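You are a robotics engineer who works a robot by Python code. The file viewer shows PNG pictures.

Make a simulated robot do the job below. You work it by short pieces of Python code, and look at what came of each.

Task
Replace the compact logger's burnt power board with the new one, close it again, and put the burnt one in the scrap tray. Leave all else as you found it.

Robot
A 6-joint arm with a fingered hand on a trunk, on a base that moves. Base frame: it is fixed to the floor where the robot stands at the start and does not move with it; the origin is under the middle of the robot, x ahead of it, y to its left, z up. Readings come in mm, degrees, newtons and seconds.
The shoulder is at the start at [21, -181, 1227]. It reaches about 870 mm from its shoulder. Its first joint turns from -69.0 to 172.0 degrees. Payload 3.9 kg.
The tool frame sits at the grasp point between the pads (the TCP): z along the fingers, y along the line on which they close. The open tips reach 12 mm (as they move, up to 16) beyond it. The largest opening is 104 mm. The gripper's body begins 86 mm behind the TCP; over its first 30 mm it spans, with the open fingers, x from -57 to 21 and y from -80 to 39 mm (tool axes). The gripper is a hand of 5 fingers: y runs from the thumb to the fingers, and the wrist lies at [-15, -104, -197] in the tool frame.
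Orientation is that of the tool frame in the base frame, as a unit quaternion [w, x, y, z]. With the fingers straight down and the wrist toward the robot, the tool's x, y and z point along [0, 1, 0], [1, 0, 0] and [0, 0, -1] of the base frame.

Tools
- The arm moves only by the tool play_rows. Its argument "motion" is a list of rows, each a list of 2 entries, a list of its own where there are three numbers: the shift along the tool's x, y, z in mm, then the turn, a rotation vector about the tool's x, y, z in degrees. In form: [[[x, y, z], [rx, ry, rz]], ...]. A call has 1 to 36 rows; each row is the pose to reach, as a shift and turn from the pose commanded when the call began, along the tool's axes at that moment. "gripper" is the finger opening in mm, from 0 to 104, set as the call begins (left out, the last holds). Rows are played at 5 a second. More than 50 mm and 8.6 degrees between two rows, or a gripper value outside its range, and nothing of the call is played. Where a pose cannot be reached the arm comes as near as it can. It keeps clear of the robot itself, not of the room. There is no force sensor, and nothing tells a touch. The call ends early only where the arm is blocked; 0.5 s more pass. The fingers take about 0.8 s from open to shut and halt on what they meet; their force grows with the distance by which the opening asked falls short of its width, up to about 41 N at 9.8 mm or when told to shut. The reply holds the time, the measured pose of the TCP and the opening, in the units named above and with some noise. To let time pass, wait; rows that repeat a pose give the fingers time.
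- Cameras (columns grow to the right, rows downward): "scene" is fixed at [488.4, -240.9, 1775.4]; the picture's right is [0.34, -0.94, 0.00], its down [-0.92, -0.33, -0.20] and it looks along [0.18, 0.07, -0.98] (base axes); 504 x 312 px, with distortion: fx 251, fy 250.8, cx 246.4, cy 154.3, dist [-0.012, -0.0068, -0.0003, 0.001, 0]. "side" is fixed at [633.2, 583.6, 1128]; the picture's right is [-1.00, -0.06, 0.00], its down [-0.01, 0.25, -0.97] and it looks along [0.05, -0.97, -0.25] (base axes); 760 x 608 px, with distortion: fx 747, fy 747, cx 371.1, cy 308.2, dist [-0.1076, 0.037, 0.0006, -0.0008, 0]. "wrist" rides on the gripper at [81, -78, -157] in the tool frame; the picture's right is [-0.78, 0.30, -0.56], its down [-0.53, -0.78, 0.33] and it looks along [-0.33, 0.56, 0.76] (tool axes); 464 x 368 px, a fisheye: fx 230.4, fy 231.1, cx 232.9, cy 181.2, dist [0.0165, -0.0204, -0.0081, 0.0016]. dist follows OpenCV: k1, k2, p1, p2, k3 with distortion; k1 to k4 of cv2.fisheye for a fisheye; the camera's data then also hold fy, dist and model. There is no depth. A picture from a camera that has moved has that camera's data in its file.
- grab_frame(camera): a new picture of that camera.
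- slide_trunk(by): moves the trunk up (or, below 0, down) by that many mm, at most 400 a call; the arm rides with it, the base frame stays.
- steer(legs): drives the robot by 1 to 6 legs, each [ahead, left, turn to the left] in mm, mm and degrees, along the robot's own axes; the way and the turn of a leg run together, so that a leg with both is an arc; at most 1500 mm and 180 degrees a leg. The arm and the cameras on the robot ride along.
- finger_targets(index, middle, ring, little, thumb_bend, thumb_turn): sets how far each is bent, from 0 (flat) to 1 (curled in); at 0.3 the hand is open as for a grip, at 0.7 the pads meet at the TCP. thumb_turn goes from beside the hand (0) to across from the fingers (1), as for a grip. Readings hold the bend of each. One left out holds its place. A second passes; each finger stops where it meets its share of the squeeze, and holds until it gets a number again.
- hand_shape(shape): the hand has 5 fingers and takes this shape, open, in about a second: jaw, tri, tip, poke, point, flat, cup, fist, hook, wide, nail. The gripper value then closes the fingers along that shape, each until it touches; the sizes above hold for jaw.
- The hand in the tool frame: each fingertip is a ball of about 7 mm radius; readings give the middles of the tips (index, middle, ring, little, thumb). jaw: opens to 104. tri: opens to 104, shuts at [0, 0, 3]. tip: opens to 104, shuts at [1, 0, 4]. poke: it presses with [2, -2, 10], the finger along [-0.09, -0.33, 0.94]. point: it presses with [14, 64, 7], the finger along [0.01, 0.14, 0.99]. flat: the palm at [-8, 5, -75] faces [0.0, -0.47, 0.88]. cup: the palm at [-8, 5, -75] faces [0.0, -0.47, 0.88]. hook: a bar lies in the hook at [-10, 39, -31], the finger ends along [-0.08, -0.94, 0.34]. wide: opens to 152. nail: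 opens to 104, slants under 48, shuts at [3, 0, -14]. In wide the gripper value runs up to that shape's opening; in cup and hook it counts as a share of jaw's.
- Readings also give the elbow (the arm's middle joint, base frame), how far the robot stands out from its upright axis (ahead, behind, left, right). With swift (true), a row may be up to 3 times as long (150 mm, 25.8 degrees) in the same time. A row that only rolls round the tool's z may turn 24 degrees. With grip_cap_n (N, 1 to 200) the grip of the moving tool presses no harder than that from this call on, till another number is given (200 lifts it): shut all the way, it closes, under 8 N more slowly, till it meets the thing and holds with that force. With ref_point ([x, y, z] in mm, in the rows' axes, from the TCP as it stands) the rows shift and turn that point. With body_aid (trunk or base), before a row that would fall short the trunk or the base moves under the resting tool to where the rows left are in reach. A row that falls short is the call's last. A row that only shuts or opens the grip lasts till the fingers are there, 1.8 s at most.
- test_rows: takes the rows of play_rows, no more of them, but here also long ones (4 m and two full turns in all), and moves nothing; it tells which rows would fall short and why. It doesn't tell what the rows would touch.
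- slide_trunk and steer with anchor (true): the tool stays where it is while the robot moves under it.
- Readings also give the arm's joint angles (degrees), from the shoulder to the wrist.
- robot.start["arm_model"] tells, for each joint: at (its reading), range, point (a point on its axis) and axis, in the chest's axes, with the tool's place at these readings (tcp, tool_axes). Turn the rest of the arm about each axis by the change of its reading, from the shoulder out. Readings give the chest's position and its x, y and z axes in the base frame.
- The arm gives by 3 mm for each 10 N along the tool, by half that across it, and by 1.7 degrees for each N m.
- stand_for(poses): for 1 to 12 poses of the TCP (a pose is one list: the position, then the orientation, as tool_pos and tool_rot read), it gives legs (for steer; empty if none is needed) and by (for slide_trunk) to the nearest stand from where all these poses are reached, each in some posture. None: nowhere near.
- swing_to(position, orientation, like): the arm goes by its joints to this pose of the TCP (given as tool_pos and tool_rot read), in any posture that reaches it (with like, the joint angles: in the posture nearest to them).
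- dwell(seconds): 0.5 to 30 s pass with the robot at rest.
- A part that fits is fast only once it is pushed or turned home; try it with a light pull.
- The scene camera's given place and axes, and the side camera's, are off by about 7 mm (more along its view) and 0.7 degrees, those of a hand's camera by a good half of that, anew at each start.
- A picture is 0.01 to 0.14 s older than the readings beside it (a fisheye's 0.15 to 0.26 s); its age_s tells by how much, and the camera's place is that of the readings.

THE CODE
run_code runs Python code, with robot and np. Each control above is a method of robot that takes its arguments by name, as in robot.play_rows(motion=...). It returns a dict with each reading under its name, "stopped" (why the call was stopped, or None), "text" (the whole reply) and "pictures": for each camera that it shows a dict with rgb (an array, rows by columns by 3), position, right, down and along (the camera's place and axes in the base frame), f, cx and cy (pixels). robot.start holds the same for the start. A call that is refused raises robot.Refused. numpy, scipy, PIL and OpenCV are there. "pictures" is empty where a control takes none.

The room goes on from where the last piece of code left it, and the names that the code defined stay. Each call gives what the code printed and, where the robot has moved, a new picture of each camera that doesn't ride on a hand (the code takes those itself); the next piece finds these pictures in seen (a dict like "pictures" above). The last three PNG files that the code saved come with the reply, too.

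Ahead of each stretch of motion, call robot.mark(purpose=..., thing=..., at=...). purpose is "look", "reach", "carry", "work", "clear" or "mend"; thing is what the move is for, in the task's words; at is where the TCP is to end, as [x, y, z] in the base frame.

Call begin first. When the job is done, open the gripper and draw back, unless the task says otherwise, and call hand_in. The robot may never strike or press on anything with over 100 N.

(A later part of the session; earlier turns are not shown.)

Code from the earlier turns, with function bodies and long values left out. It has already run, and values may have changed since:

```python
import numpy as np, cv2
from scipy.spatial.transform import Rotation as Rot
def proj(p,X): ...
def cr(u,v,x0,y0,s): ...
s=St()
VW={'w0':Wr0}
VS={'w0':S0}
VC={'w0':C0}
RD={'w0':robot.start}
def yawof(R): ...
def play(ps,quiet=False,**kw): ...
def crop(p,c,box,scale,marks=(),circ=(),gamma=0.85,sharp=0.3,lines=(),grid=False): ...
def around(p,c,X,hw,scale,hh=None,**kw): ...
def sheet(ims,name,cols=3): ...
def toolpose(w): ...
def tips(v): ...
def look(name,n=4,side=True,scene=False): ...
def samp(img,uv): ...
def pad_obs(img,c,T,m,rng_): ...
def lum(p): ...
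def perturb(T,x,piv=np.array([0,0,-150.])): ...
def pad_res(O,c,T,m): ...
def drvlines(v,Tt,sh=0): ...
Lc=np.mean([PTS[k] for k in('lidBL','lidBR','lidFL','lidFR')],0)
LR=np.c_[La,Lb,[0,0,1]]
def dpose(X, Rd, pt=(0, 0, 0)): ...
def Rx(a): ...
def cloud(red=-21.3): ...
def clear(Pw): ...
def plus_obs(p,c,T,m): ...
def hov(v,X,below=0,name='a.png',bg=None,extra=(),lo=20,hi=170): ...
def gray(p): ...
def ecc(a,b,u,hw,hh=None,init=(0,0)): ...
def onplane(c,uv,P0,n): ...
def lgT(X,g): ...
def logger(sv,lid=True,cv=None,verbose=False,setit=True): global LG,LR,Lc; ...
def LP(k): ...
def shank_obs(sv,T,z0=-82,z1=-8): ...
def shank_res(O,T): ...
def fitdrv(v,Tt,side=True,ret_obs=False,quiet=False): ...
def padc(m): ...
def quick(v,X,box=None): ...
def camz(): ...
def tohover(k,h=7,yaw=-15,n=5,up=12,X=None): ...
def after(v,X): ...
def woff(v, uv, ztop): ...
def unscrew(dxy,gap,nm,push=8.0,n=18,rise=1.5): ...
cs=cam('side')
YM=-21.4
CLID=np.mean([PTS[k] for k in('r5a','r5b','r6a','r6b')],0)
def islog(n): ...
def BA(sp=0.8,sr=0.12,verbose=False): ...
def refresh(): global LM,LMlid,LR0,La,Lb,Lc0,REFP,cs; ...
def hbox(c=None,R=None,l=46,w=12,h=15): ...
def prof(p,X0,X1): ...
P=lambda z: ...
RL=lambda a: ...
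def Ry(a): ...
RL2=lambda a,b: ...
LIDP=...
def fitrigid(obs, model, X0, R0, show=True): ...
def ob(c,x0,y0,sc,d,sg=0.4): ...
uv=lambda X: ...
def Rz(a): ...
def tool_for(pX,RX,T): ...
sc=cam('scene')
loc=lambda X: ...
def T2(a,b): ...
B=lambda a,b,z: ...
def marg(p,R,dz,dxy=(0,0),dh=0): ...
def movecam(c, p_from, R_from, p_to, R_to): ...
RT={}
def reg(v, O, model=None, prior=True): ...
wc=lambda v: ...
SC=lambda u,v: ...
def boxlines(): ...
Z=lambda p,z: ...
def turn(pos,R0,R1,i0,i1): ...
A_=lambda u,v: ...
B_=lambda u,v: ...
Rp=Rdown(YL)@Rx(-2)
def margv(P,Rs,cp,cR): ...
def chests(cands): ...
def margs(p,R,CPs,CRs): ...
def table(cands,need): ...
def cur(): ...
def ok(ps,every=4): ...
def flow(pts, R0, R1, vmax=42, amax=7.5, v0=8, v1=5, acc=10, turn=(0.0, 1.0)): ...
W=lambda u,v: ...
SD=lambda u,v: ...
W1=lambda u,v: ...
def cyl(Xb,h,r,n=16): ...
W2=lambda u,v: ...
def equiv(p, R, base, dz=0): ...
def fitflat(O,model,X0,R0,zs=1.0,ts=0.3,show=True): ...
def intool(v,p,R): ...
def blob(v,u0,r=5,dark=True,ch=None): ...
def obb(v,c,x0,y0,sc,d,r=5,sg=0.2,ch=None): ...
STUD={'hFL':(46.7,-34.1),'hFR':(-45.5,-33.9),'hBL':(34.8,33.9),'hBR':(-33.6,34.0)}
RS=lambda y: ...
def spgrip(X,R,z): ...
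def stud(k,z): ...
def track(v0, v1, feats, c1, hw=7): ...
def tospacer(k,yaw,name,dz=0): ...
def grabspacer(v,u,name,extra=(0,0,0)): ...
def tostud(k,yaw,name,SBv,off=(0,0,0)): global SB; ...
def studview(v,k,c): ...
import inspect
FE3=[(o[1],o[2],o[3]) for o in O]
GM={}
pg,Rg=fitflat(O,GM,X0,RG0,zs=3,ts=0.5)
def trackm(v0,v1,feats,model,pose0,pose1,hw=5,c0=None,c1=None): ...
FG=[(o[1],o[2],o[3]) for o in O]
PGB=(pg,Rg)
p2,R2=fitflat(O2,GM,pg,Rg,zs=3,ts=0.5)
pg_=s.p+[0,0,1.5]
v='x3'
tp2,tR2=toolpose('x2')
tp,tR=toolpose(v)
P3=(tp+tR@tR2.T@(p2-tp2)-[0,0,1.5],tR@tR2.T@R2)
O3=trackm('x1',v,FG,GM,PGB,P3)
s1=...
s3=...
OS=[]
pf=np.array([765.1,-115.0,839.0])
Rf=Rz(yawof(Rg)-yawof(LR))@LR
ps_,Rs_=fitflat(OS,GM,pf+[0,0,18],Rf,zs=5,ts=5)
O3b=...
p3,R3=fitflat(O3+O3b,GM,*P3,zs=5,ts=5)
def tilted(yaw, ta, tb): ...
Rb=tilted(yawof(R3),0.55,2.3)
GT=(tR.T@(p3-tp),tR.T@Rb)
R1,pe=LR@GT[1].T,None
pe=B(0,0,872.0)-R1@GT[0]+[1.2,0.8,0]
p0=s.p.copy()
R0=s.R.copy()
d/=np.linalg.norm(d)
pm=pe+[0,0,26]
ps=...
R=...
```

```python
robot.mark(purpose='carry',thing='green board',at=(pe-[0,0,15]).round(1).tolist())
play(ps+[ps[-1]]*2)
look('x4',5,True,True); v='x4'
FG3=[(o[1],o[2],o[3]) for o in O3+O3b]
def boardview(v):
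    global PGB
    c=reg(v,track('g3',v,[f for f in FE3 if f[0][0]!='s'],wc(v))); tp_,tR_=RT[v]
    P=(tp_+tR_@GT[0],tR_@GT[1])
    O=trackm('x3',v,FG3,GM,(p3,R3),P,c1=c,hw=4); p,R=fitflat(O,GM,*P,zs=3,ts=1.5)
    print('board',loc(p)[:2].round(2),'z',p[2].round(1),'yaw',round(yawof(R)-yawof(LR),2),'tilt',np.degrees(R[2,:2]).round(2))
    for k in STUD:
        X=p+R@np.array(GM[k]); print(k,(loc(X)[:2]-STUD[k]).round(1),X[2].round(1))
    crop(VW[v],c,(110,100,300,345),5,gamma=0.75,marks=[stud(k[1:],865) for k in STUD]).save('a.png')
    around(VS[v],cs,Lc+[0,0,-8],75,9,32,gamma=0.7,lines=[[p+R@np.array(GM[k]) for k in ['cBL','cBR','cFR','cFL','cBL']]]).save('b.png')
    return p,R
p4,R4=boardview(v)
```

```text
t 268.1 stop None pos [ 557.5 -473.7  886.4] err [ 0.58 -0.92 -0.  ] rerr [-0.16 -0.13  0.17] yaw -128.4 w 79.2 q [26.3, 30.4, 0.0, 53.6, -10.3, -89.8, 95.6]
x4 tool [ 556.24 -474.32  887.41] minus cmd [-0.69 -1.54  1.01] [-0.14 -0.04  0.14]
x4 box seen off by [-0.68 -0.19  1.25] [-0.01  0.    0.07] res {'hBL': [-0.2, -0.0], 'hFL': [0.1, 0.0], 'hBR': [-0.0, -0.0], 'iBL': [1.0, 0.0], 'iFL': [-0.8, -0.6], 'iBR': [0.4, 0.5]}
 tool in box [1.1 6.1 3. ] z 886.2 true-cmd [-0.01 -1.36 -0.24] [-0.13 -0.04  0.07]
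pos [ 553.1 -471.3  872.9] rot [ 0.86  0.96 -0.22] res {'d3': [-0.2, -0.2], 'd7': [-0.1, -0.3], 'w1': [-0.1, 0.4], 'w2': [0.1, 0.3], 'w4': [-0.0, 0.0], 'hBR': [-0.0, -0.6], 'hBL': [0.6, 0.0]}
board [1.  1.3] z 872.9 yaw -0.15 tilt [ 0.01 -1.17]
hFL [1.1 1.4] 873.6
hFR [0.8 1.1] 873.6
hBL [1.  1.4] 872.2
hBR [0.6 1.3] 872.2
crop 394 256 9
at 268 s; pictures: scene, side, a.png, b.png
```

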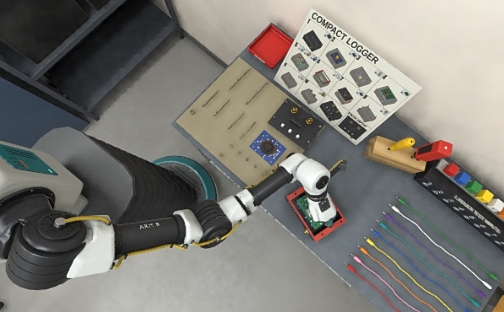

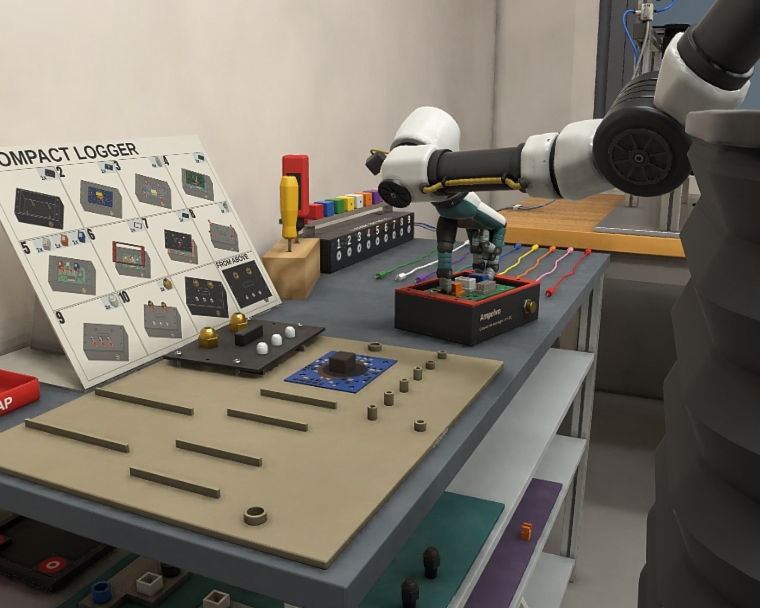

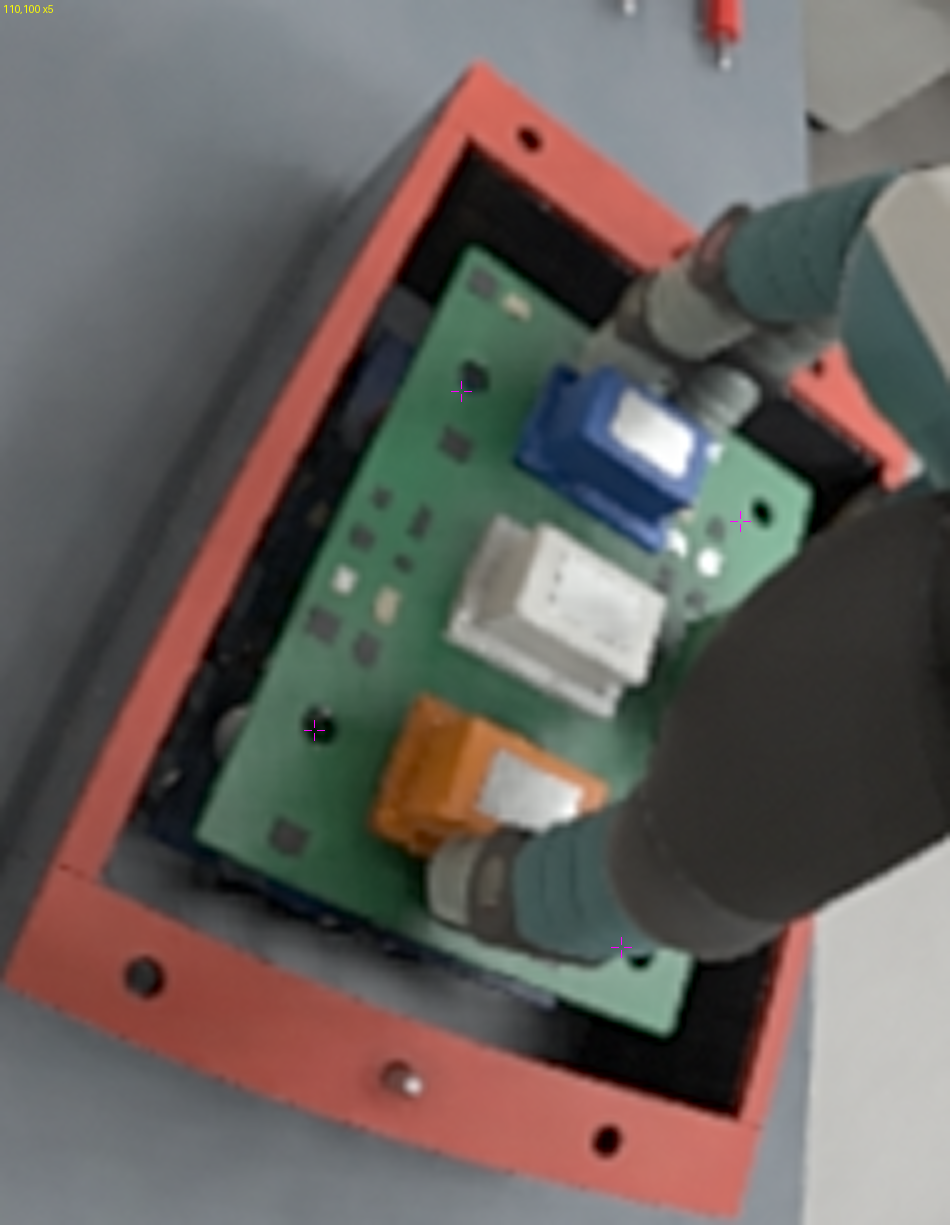

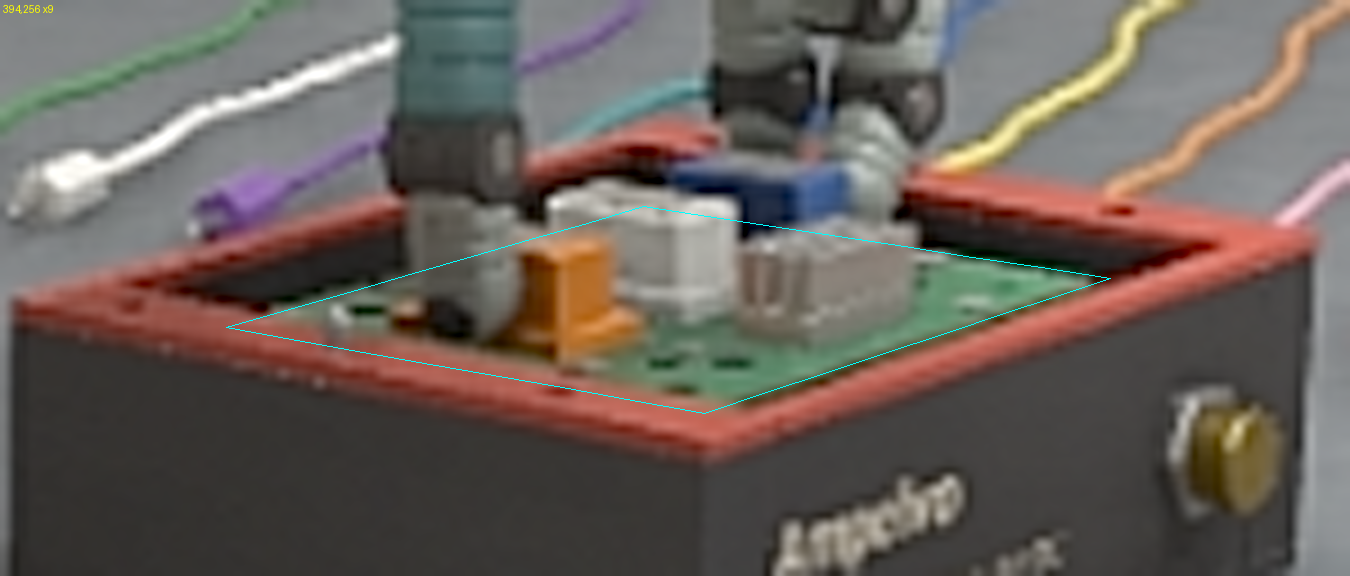

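```python
x4f={'hBR':(474,377),'hBL':(319,724),'hFR':(762,513),'d1':(483,283),'d2':(456,444),'d3':(381,497),'d4':(362,538),'d5':(322,625),'d6':(366,649),'d7':(288,837),'w1':(344,580),'w2':(387,605),'w3':(516,305),'w4':(709,561),'cBR':(473,245),'cFR':(815,490),'cFL':(674,1037),'cBL':(195,833)}
v='x4'; c=wc(v)
O=ob(c,110,100,5,{'hBL':(144,976),'hFL':(606,1141),'hBR':(529,139),'hFR':(817,368),'pL':(411,1083)},0.25)+ob(c,110,100,5,{'oBL':(2,978),'oFL':(739,1218),'oBR':(479,58),'iBL':(104,877),'iFL':(741,1117),'iBR':(470,136)},0.6)
FE4=[(o[1],o[2],o[3]) for o in O]; c4=reg(v,O)
O=ob(c4,110,100,5,x4f,0.3); FG4=[(o[1],o[2],o[3]) for o in O]
p4,R4=fitflat(O,GM,p4,LR,zs=3,ts=1.5)
def rep4(p,R):
    print('board',loc(p)[:2].round(2),'z',p[2].round(1),'yaw',round(yawof(R)-yawof(LR),2),'tilt',np.degrees(R[2,:2]).round(2))
    for k in STUD:
        X=p+R@np.array(GM[k]); print(k,(loc(X)[:2]-STUD[k]).round(1),X[2].round(1))
rep4(p4,R4); tp_,tR_=RT[v]; GT=(tR_.T@(p4-tp_),tR_.T@R4)
```

```text
x4 box seen off by [-0.62 -0.05  1.56] [ 0.03  0.04 -0.05] res {'hBL': [-0.3, -0.0], 'hFL': [0.4, -0.0], 'hBR': [0.2, 0.1], 'hFR': [-0.2, -0.6], 'pL': [0.0, -0.2], 'oBL': [-0.2, 1.0], 'oFL': [-0.4, 0.7], 'oBR': [-0.1, 0.2], 'iBL': [0.3, 0.7], 'iFL': [-1.1, 0.1], 'iBR': [0.7, 1.1]}
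 tool in box [1.  6.1 2.7] z 885.9 true-cmd [-0.07 -1.48 -0.54] [-0.17 -0.08  0.19]
pos [ 553.4 -471.6  873.1] rot [ 0.86  0.7  -0.33] res {'hBR': [0.0, -0.5], 'hBL': [0.2, 0.1], 'hFR': [0.2, -0.2], 'd1': [-0.3, 0.1], 'd2': [-0.2, -0.2], 'd3': [0.1, -0.3], 'd4': [0.1, 0.2], 'd5': [0.2, 0.2], 'd6': [0.1, 0.2], 'd7': [0.1, 0.0], 'w1': [-0.1, -0.1], 'w2': [-0.1, 0.0], 'w3': [0.1, -0.0], 'w4': [-0.2, 0.3], 'cBR': [-0.1, -0.0], 'cFR': [0.1, 0.3], 'cFL': [-0.1, -0.0], 'cBL': [-0.1, -0.3]}
board [1.  1.8] z 873.1 yaw -0.33 tilt [ 0.24 -1.08]
hFL [1.2 2.1] 873.9
hFR [0.9 1.4] 873.5
hBL [0.8 2. ] 872.6
hBR [0.4 1.7] 872.3
at 268 s; pictures: none, as the robot has not moved
```

```python
dR=tilted(yawof(LR),0.1,-0.4)@R4.T
pe=s.p+LR@[-0.5,-1.4,0]+[0,0,-4.6]+(dR-np.eye(3))@(RT['x4'][0]-p4); R1=dR@s.R
robot.mark(purpose='carry',thing='green board',at=(pe-[0,0,12]).round(1).tolist())
play([(pe+[0,0,2],R1),(pe,R1),(pe,R1),(pe,R1)])
def boardview(v):
    c=reg(v,track('x4',v,FE4,wc(v))); tp_,tR_=RT[v]
    P=(tp_+tR_@GT[0],tR_@GT[1])
    O=trackm('x4',v,[f for f in FG4],GM,(p4,R4),P,c0=c4,c1=c,hw=4); p,R=fitflat(O,GM,*P,zs=3,ts=1.5)
    rep4(p,R); print('in tool',(tR_.T@(p-tp_)).round(1),GT[0].round(1))
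    crop(VW[v],c,(110,100,300,345),5,gamma=0.75,marks=[stud(k[1:],865) for k in STUD]).save('a.png')
    around(VS[v],cs,Lc+[0,0,-8],75,9,32,gamma=0.7,lines=[[p+R@np.array(GM[k]) for k in ['cBL','cBR','cFR','cFL','cBL']]]).save('b.png')
    return p,R
look('x5',5,True); p5,R5=boardview('x5')
```

```text
t 269.0 stop None pos [ 554.8 -473.   881.5] err [-0.63 -0.83 -0.35] rerr [-0.06  0.1  -0.16] yaw -128.4 w 79.2 q [25.2, 30.4, 0.0, 54.4, -10.4, -89.4, 96.5]
x5 tool [ 554.73 -472.93  882.33] minus cmd [-0.69 -0.76  0.48] [-0.04  0.15 -0.22]
x5 box seen off by [ 0.65 -0.28 -0.74] [ 0.08 -0.06 -0.09] res {'hBL': [-0.3, 0.0], 'hFL': [0.1, 0.0], 'hBR': [0.2, 0.1], 'hFR': [-0.1, -1.0], 'pL': [0.1, -0.2], 'oBL': [-0.1, 0.4], 'iBL': [0.0, 0.4], 'iFL': [-1.4, 0.2], 'iBR': [0.7, 1.2]}
 tool in box [ 0.6  3.  -0.1] z 883.1 true-cmd [-1.34 -0.47  1.21] [-0.11  0.2  -0.12]
pos [ 550.4 -470.2  869.9] rot [0.12 0.15 0.02] res {'hBR': [0.2, -0.3], 'hBL': [0.3, 1.2], 'hFR': [0.3, -0.2], 'd1': [-0.4, -0.0], 'd2': [-0.2, -0.0], 'd3': [-0.1, -0.3], 'd4': [-0.1, -0.0], 'd5': [-0.0, -0.2], 'd6': [0.1, 0.4], 'd7': [0.1, 0.2], 'w1': [-0.0, -0.2], 'w2': [-0.1, 0.1], 'w3': [0.0, 0.1], 'w4': [-0.2, 0.2], 'cBR': [0.0, 0.1], 'cFR': [0.2, 0.3], 'cFL': [-0.1, -0.1], 'cBL': [0.1, -0.5]}
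board [ 0.2 -1.5] z 869.9 yaw -0.29 tilt [-0.03 -0.85]
hFL [ 0.4 -1.2] 870.4
hFR [ 0.1 -1.8] 870.5
hBL [ 0.1 -1.3] 869.4
hBR [-0.3 -1.6] 869.4
in tool [-4.   0.1 13.3] [-3.8 -0.1 13. ]
crop 394 256 9
at 269 s; pictures: scene, side, a.png, b.png
```

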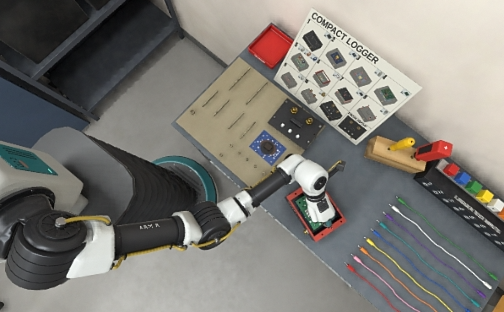

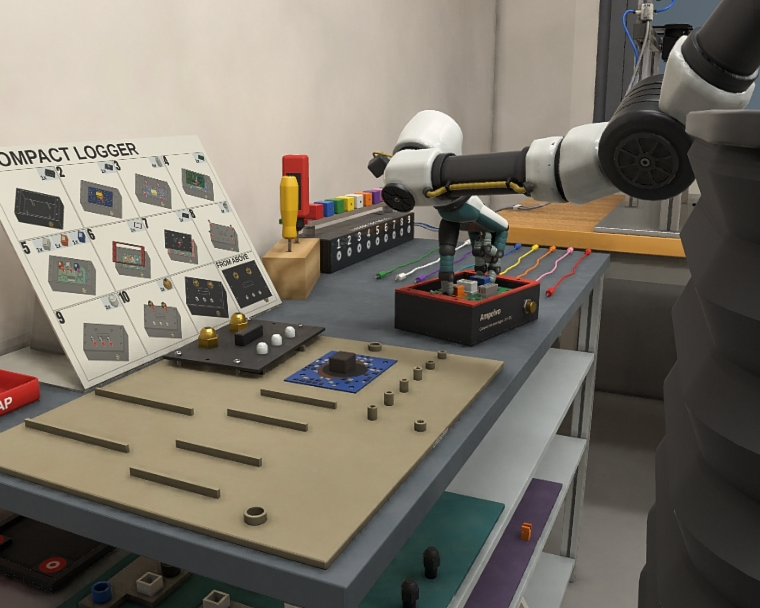

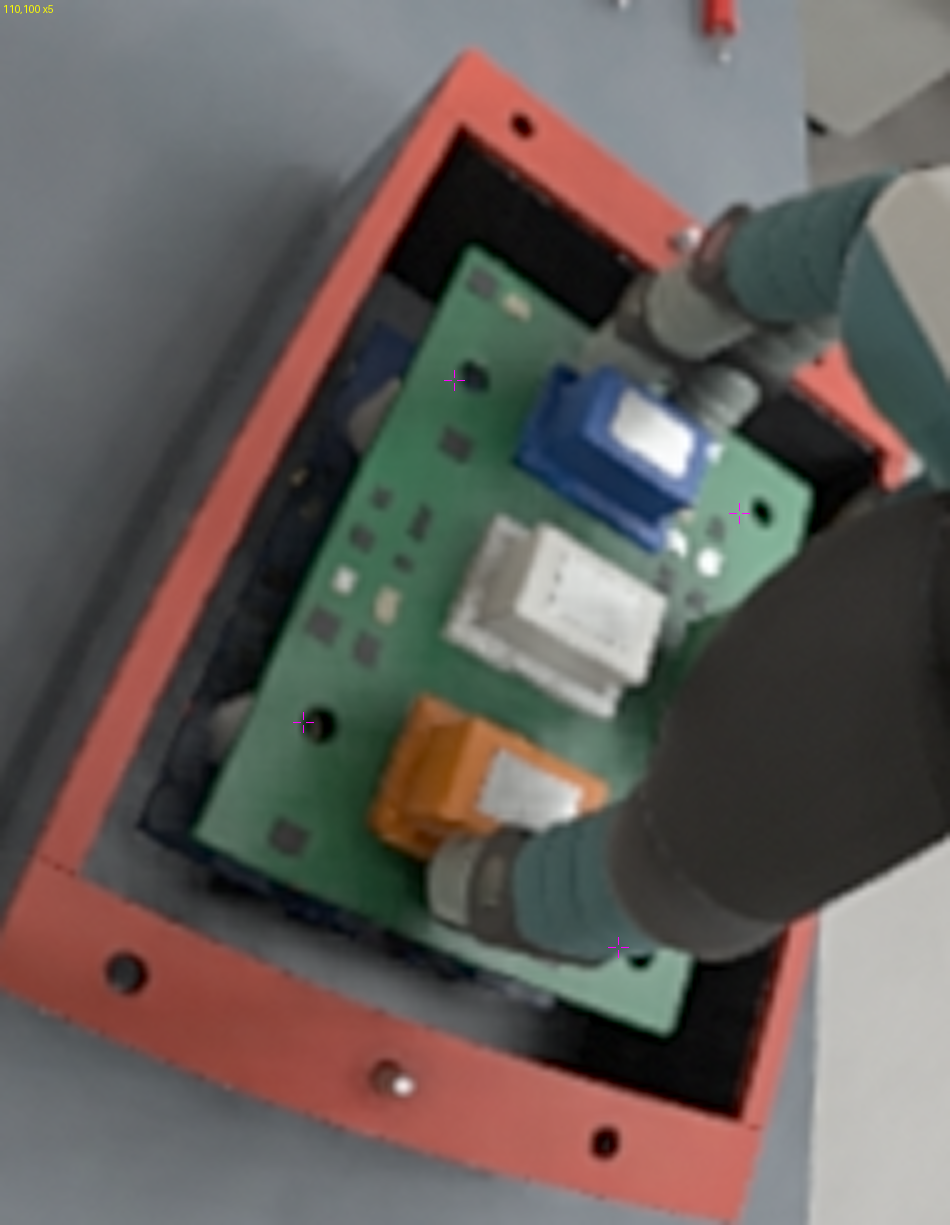

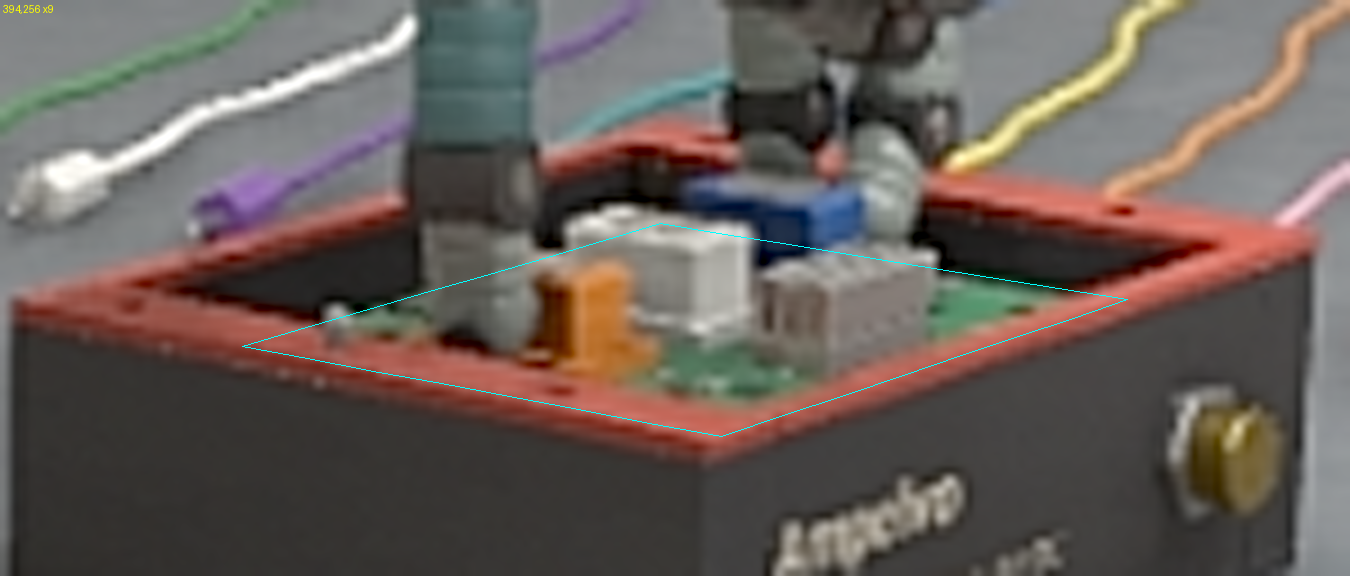

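```python
R=s.R.copy(); pe=s.p+LR@[0.1,1.7,0]+[0,0,-3.2]
play([(pe+[0,0,2],R),(pe,R),(pe,R),(pe,R)])
look('x6',5,True); p6,R6=boardview('x6')
```

```text
t 269.9 stop None pos [ 554.9 -474.7  880.1] err [-1.93 -1.56  1.45] rerr [-0.06  0.1  -0.16] yaw -128.4 w 79.2 q [25.7, 30.2, 0.0, 53.2, -10.7, -88.7, 96.5]
x6 tool [ 554.52 -473.8   879.63] minus cmd [-2.31 -0.66  0.98] [-0.12  0.04 -0.2 ]
x6 box seen off by [-0.66  0.03 -0.69] [-0.04 -0.01 -0.  ] res {'hBL': [-0.3, -0.0], 'hFL': [0.2, -0.0], 'hBR': [-0.0, -0.1], 'pL': [0.0, -0.2], 'oBL': [-0.0, 0.6], 'iBL': [0.2, 0.3], 'iFL': [-1.2, 0.1], 'iBR': [0.7, 1.1]}
 tool in box [ 0.3  4.6 -2.9] z 880.3 true-cmd [-1.65 -0.69  1.67] [-0.09  0.06 -0.19]
pos [ 551.5 -471.3  867.3] rot [0.12 0.32 0.03] res {'hBR': [0.0, -0.3], 'hBL': [0.0, 1.5], 'hFR': [-0.3, -0.3], 'd1': [-0.4, -0.1], 'd2': [-0.2, 0.0], 'd3': [-0.1, -0.2], 'd4': [0.0, -0.0], 'd5': [0.2, 0.0], 'd6': [-0.0, 0.3], 'd7': [0.2, -0.1], 'w1': [-0.0, -0.1], 'w2': [-0.1, 0.0], 'w3': [0.1, -0.0], 'w4': [-0.0, 0.2], 'cBR': [0.1, 0.1], 'cFR': [0.4, 0.3], 'cFL': [0.0, -0.0], 'cBL': [0.0, -0.3]}
board [0.1 0.1] z 867.3 yaw -0.36 tilt [-0.02 -0.88]
hFL [0.3 0.4] 867.8
hFR [ 0.  -0.3] 867.8
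hBL [-0.1  0.3] 866.8
hBR [-0.5  0. ] 866.8
in tool [-4.   0.1 13.2] [-3.8 -0.1 13. ]
crop 394 256 9
at 270 s; pictures: scene, side, a.png, b.png
```

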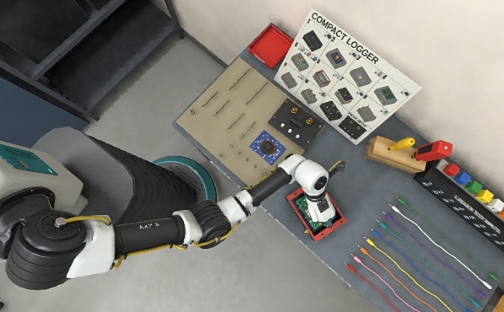

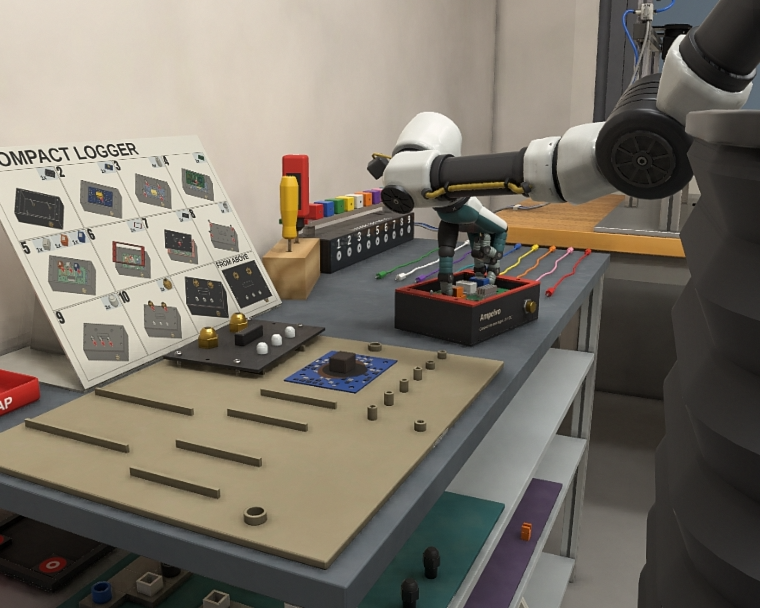

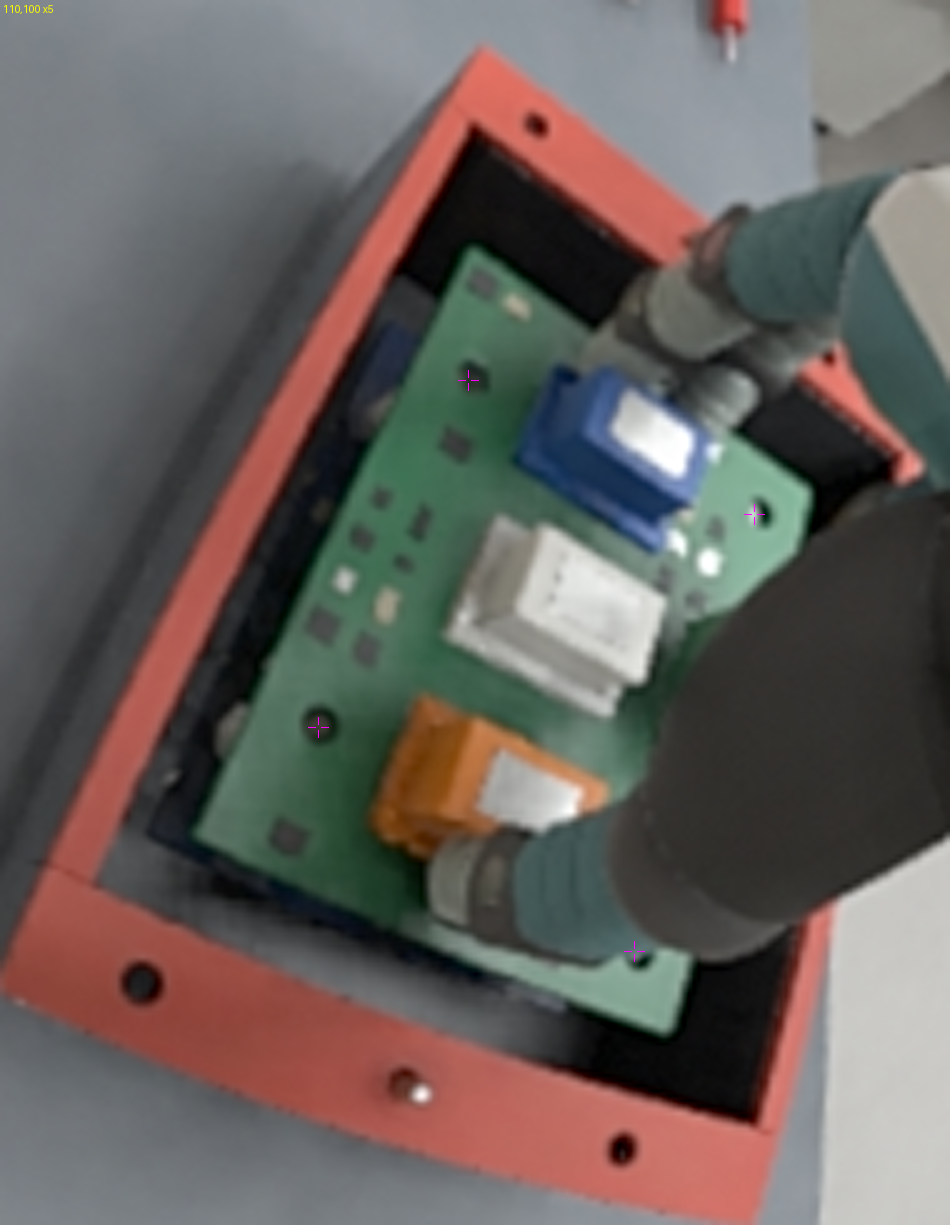

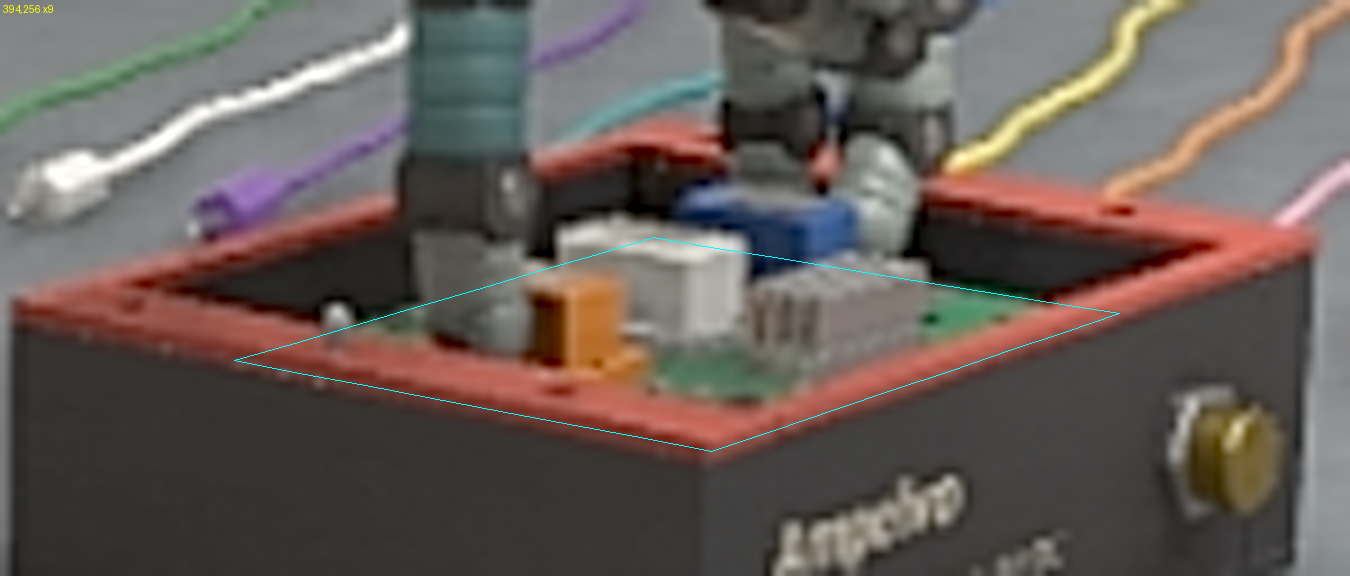

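```python
R=s.R.copy(); pe=s.p+[0.3,0.1,-12.0]
robot.mark(purpose='carry',thing='green board',at=pe.round(1).tolist())
play([(pe+[0,0,z],R) for z in (10,7.5,4.5,2,0,0,0)])
look('x7',5,True); p7,R7=boardview('x7')
```

```text
t 271.4 stop None pos [ 556.9 -474.9  870. ] err [-0.23 -1.86  3.35] rerr [-0.1  -0.01 -0.27] yaw -128.5 w 78.7 q [26.6, 29.5, 0.0, 49.9, -11.4, -86.0, 97.2]
x7 tool [ 556.   -474.44  869.33] minus cmd [-1.13 -1.39  2.67] [-0.1  -0.06 -0.21]
x7 box seen off by [ 0.41 -0.27  0.19] [ 0.07 -0.05 -0.  ] res {'hBL': [-0.5, -0.1], 'hFL': [0.2, -0.0], 'hBR': [-0.1, -0.1], 'oBL': [0.9, 0.1], 'iBL': [0.6, 0.7], 'iFL': [-1.1, 0.2], 'iBR': [0.8, 1.1]}
 tool in box [  0.3   5.1 -14.1] z 869.1 true-cmd [-1.55 -1.14  2.49] [-0.17 -0.01 -0.21]
pos [ 551.7 -471.5  856.5] rot [-0.14 -0.38  0.49] res {'d2': [0.1, 0.4], 'd3': [-0.2, -0.1], 'd4': [0.1, -0.0], 'd5': [0.2, 0.1], 'd6': [0.3, -0.2], 'w1': [-0.0, -0.1], 'w2': [-0.1, -0.2], 'w3': [-0.2, -0.2], 'w4': [-0.2, 0.3], 'cBR': [-0.0, 0.2], 'cFR': [0.3, -0.1], 'cFL': [-0.1, -0.1], 'cBL': [-0.2, 0.2]}
board [0.  0.4] z 856.5 yaw 0.1 tilt [ 0.18 -0.07]
hFL [0.  0.3] 856.7
hFR [-0.3  0.3] 856.4
hBL [0.1 0.4] 856.6
hBR [-0.3  0.5] 856.3
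in tool [-4.3  0.1 12.8] [-3.8 -0.1 13. ]
crop 394 256 9
at 271 s; pictures: scene, side, a.png, b.png
```

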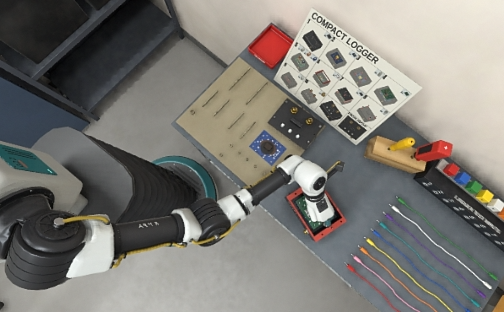

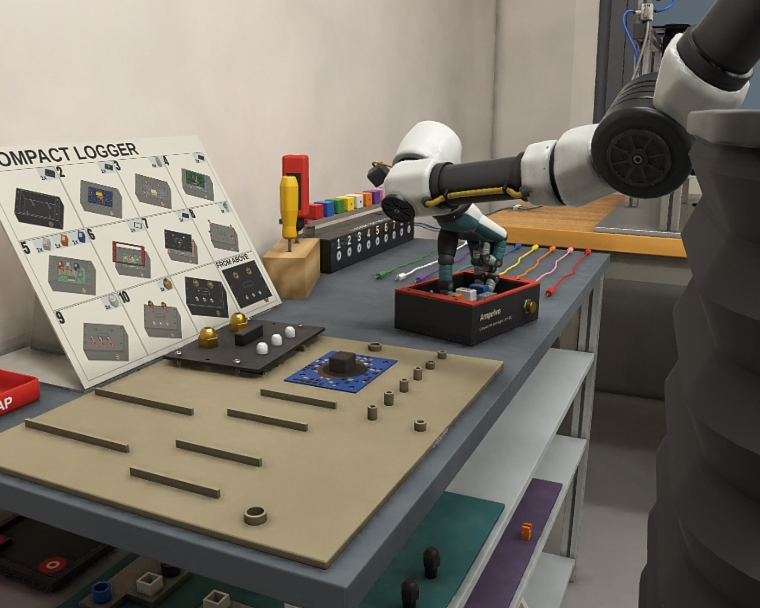

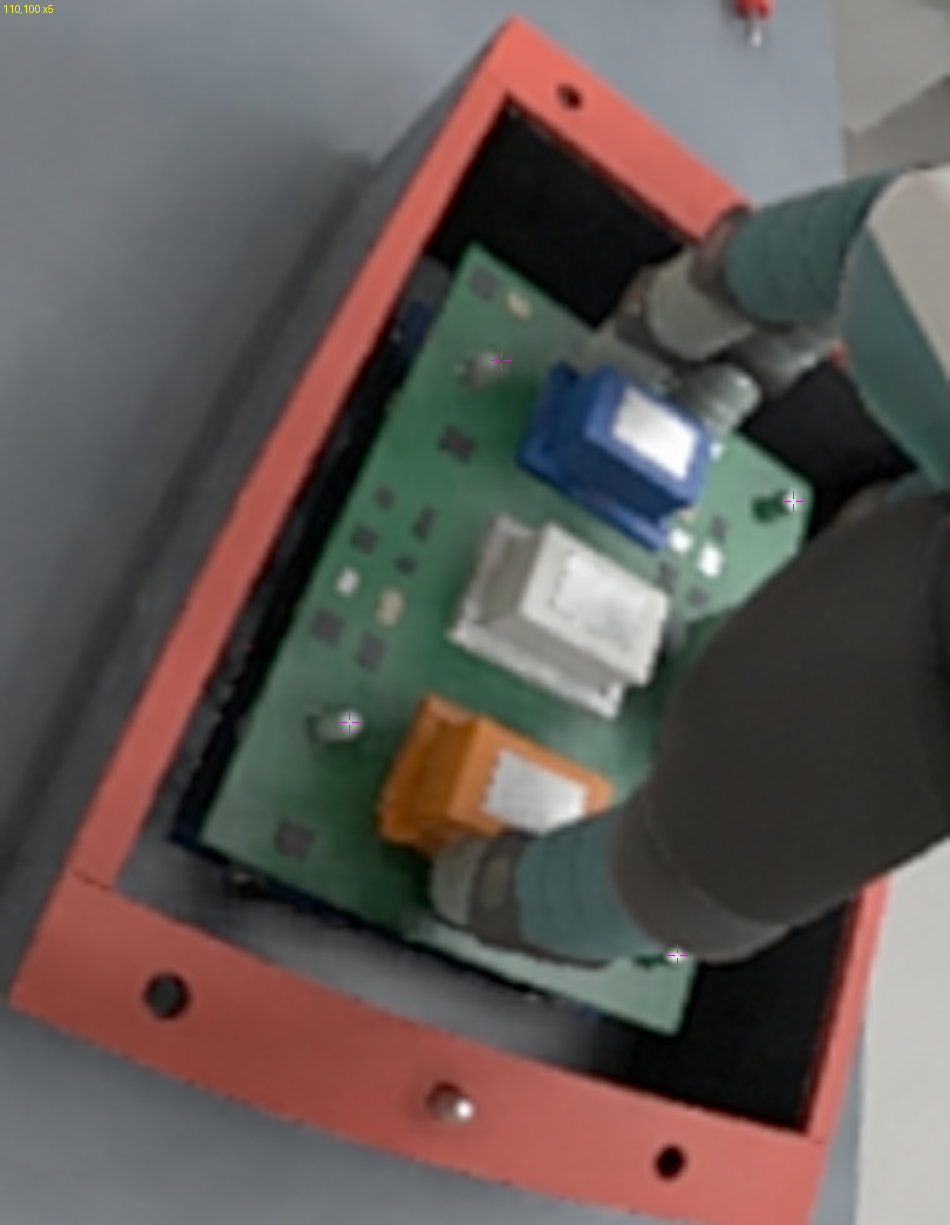

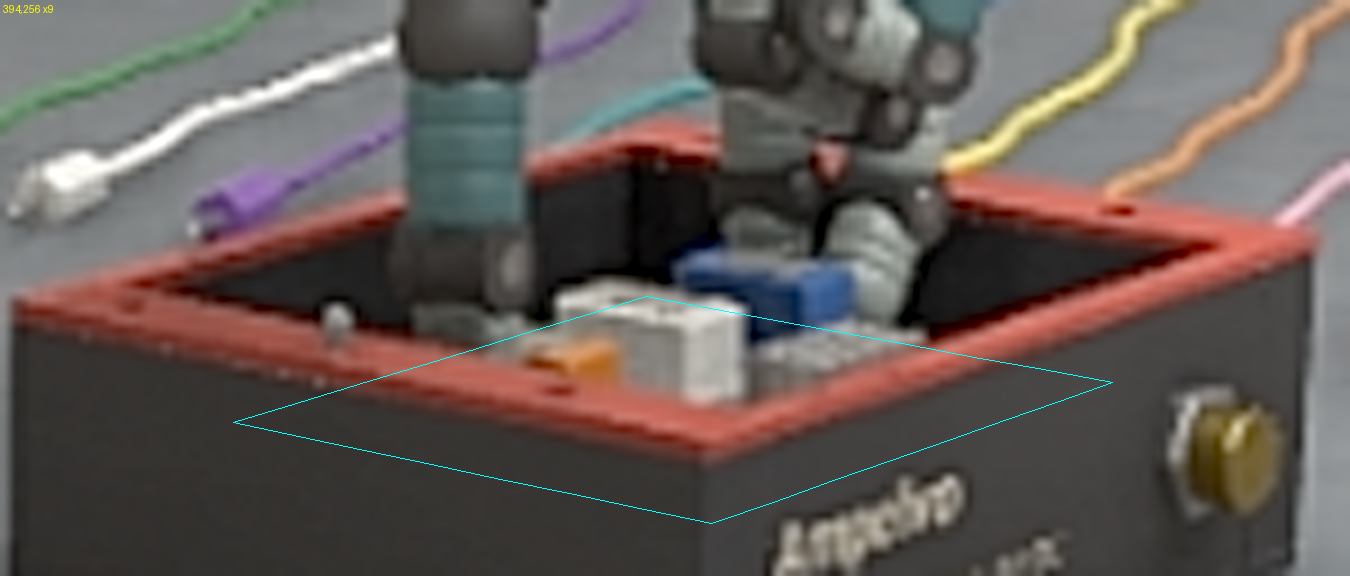

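```python
for k in ['l1','l2','l3']+['m%d'%i for i in range(1,12)]+['n1','n2','n3']:
    tp_,tR_=toolpose(k); print(k,np.round(RD[k]['tool_pos'],1),round(yawof(tR_),1),np.degrees(np.arcsin(tR_[2,:2])).round(1),RD[k]['width'],RD[k]['shape'],np.array(RD[k]['fingertips'])[[0,1,4]].tolist())
print(LIDP, CLID, YM)
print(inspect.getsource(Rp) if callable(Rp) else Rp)
sheet([crop(VW[k],None,(60,60,380,368),2.0,gamma=0.7) for k in ['m6','m7','m8','m9','m10','m11']],'a.png',3)
around(VS['x7'],cs,[838,-312,845],90,9,40,gamma=0.7).save('b.png')
around(VC['x4'],sc,[838,-312,841],36,14,36,gamma=0.7).save('c.png')
```

```text
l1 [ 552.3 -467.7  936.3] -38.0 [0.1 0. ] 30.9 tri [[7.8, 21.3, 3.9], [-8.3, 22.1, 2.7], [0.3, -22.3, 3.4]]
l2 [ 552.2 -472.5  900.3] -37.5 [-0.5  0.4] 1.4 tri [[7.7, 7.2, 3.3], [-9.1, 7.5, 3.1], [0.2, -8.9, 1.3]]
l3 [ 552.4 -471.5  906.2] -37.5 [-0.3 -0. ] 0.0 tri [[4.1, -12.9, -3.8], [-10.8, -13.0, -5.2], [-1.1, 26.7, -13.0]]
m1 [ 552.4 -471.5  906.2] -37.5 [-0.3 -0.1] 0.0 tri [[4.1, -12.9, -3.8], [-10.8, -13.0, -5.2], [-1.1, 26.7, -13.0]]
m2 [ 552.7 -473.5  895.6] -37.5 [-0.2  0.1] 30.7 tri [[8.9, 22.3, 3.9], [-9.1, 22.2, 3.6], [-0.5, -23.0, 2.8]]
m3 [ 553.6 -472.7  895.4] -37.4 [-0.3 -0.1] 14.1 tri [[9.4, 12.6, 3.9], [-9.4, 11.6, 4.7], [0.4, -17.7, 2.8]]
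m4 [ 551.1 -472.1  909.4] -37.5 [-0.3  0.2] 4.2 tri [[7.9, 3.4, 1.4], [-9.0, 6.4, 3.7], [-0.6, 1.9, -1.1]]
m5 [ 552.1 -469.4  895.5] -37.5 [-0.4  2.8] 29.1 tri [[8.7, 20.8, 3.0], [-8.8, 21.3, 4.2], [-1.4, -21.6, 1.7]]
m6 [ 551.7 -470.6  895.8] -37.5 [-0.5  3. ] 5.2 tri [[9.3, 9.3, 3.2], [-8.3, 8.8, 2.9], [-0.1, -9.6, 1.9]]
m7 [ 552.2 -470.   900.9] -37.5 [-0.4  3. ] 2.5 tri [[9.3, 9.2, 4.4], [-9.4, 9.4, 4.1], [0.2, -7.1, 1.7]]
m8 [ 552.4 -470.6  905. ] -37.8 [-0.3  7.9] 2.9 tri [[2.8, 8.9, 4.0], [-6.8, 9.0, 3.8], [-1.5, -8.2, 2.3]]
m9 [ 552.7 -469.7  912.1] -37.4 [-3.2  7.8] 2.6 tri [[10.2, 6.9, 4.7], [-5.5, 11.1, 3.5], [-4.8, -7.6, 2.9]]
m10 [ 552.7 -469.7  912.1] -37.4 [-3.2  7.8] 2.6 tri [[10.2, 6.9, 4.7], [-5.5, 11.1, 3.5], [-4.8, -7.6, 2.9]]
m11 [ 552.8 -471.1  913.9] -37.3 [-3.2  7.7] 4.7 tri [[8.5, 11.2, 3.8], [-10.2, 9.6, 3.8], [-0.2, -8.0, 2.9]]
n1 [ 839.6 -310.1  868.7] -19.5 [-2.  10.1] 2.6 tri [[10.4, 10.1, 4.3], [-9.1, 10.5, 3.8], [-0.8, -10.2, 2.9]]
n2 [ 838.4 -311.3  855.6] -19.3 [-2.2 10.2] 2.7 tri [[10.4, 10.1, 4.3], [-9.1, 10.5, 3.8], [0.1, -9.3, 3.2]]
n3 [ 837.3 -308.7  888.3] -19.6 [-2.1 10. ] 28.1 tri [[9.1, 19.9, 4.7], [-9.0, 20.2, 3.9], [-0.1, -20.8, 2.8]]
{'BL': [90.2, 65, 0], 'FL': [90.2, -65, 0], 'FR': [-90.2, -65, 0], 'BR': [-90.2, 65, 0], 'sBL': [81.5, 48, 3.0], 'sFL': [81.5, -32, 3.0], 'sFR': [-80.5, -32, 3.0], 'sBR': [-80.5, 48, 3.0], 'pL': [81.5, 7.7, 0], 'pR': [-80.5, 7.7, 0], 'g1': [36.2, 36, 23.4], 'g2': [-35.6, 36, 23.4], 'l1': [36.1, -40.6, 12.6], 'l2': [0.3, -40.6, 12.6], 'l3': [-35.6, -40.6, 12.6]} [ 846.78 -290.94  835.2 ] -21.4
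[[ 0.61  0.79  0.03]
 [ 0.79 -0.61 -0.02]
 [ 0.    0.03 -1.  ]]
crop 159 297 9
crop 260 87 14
at 271 s; pictures: a.png, b.png, c.png
```

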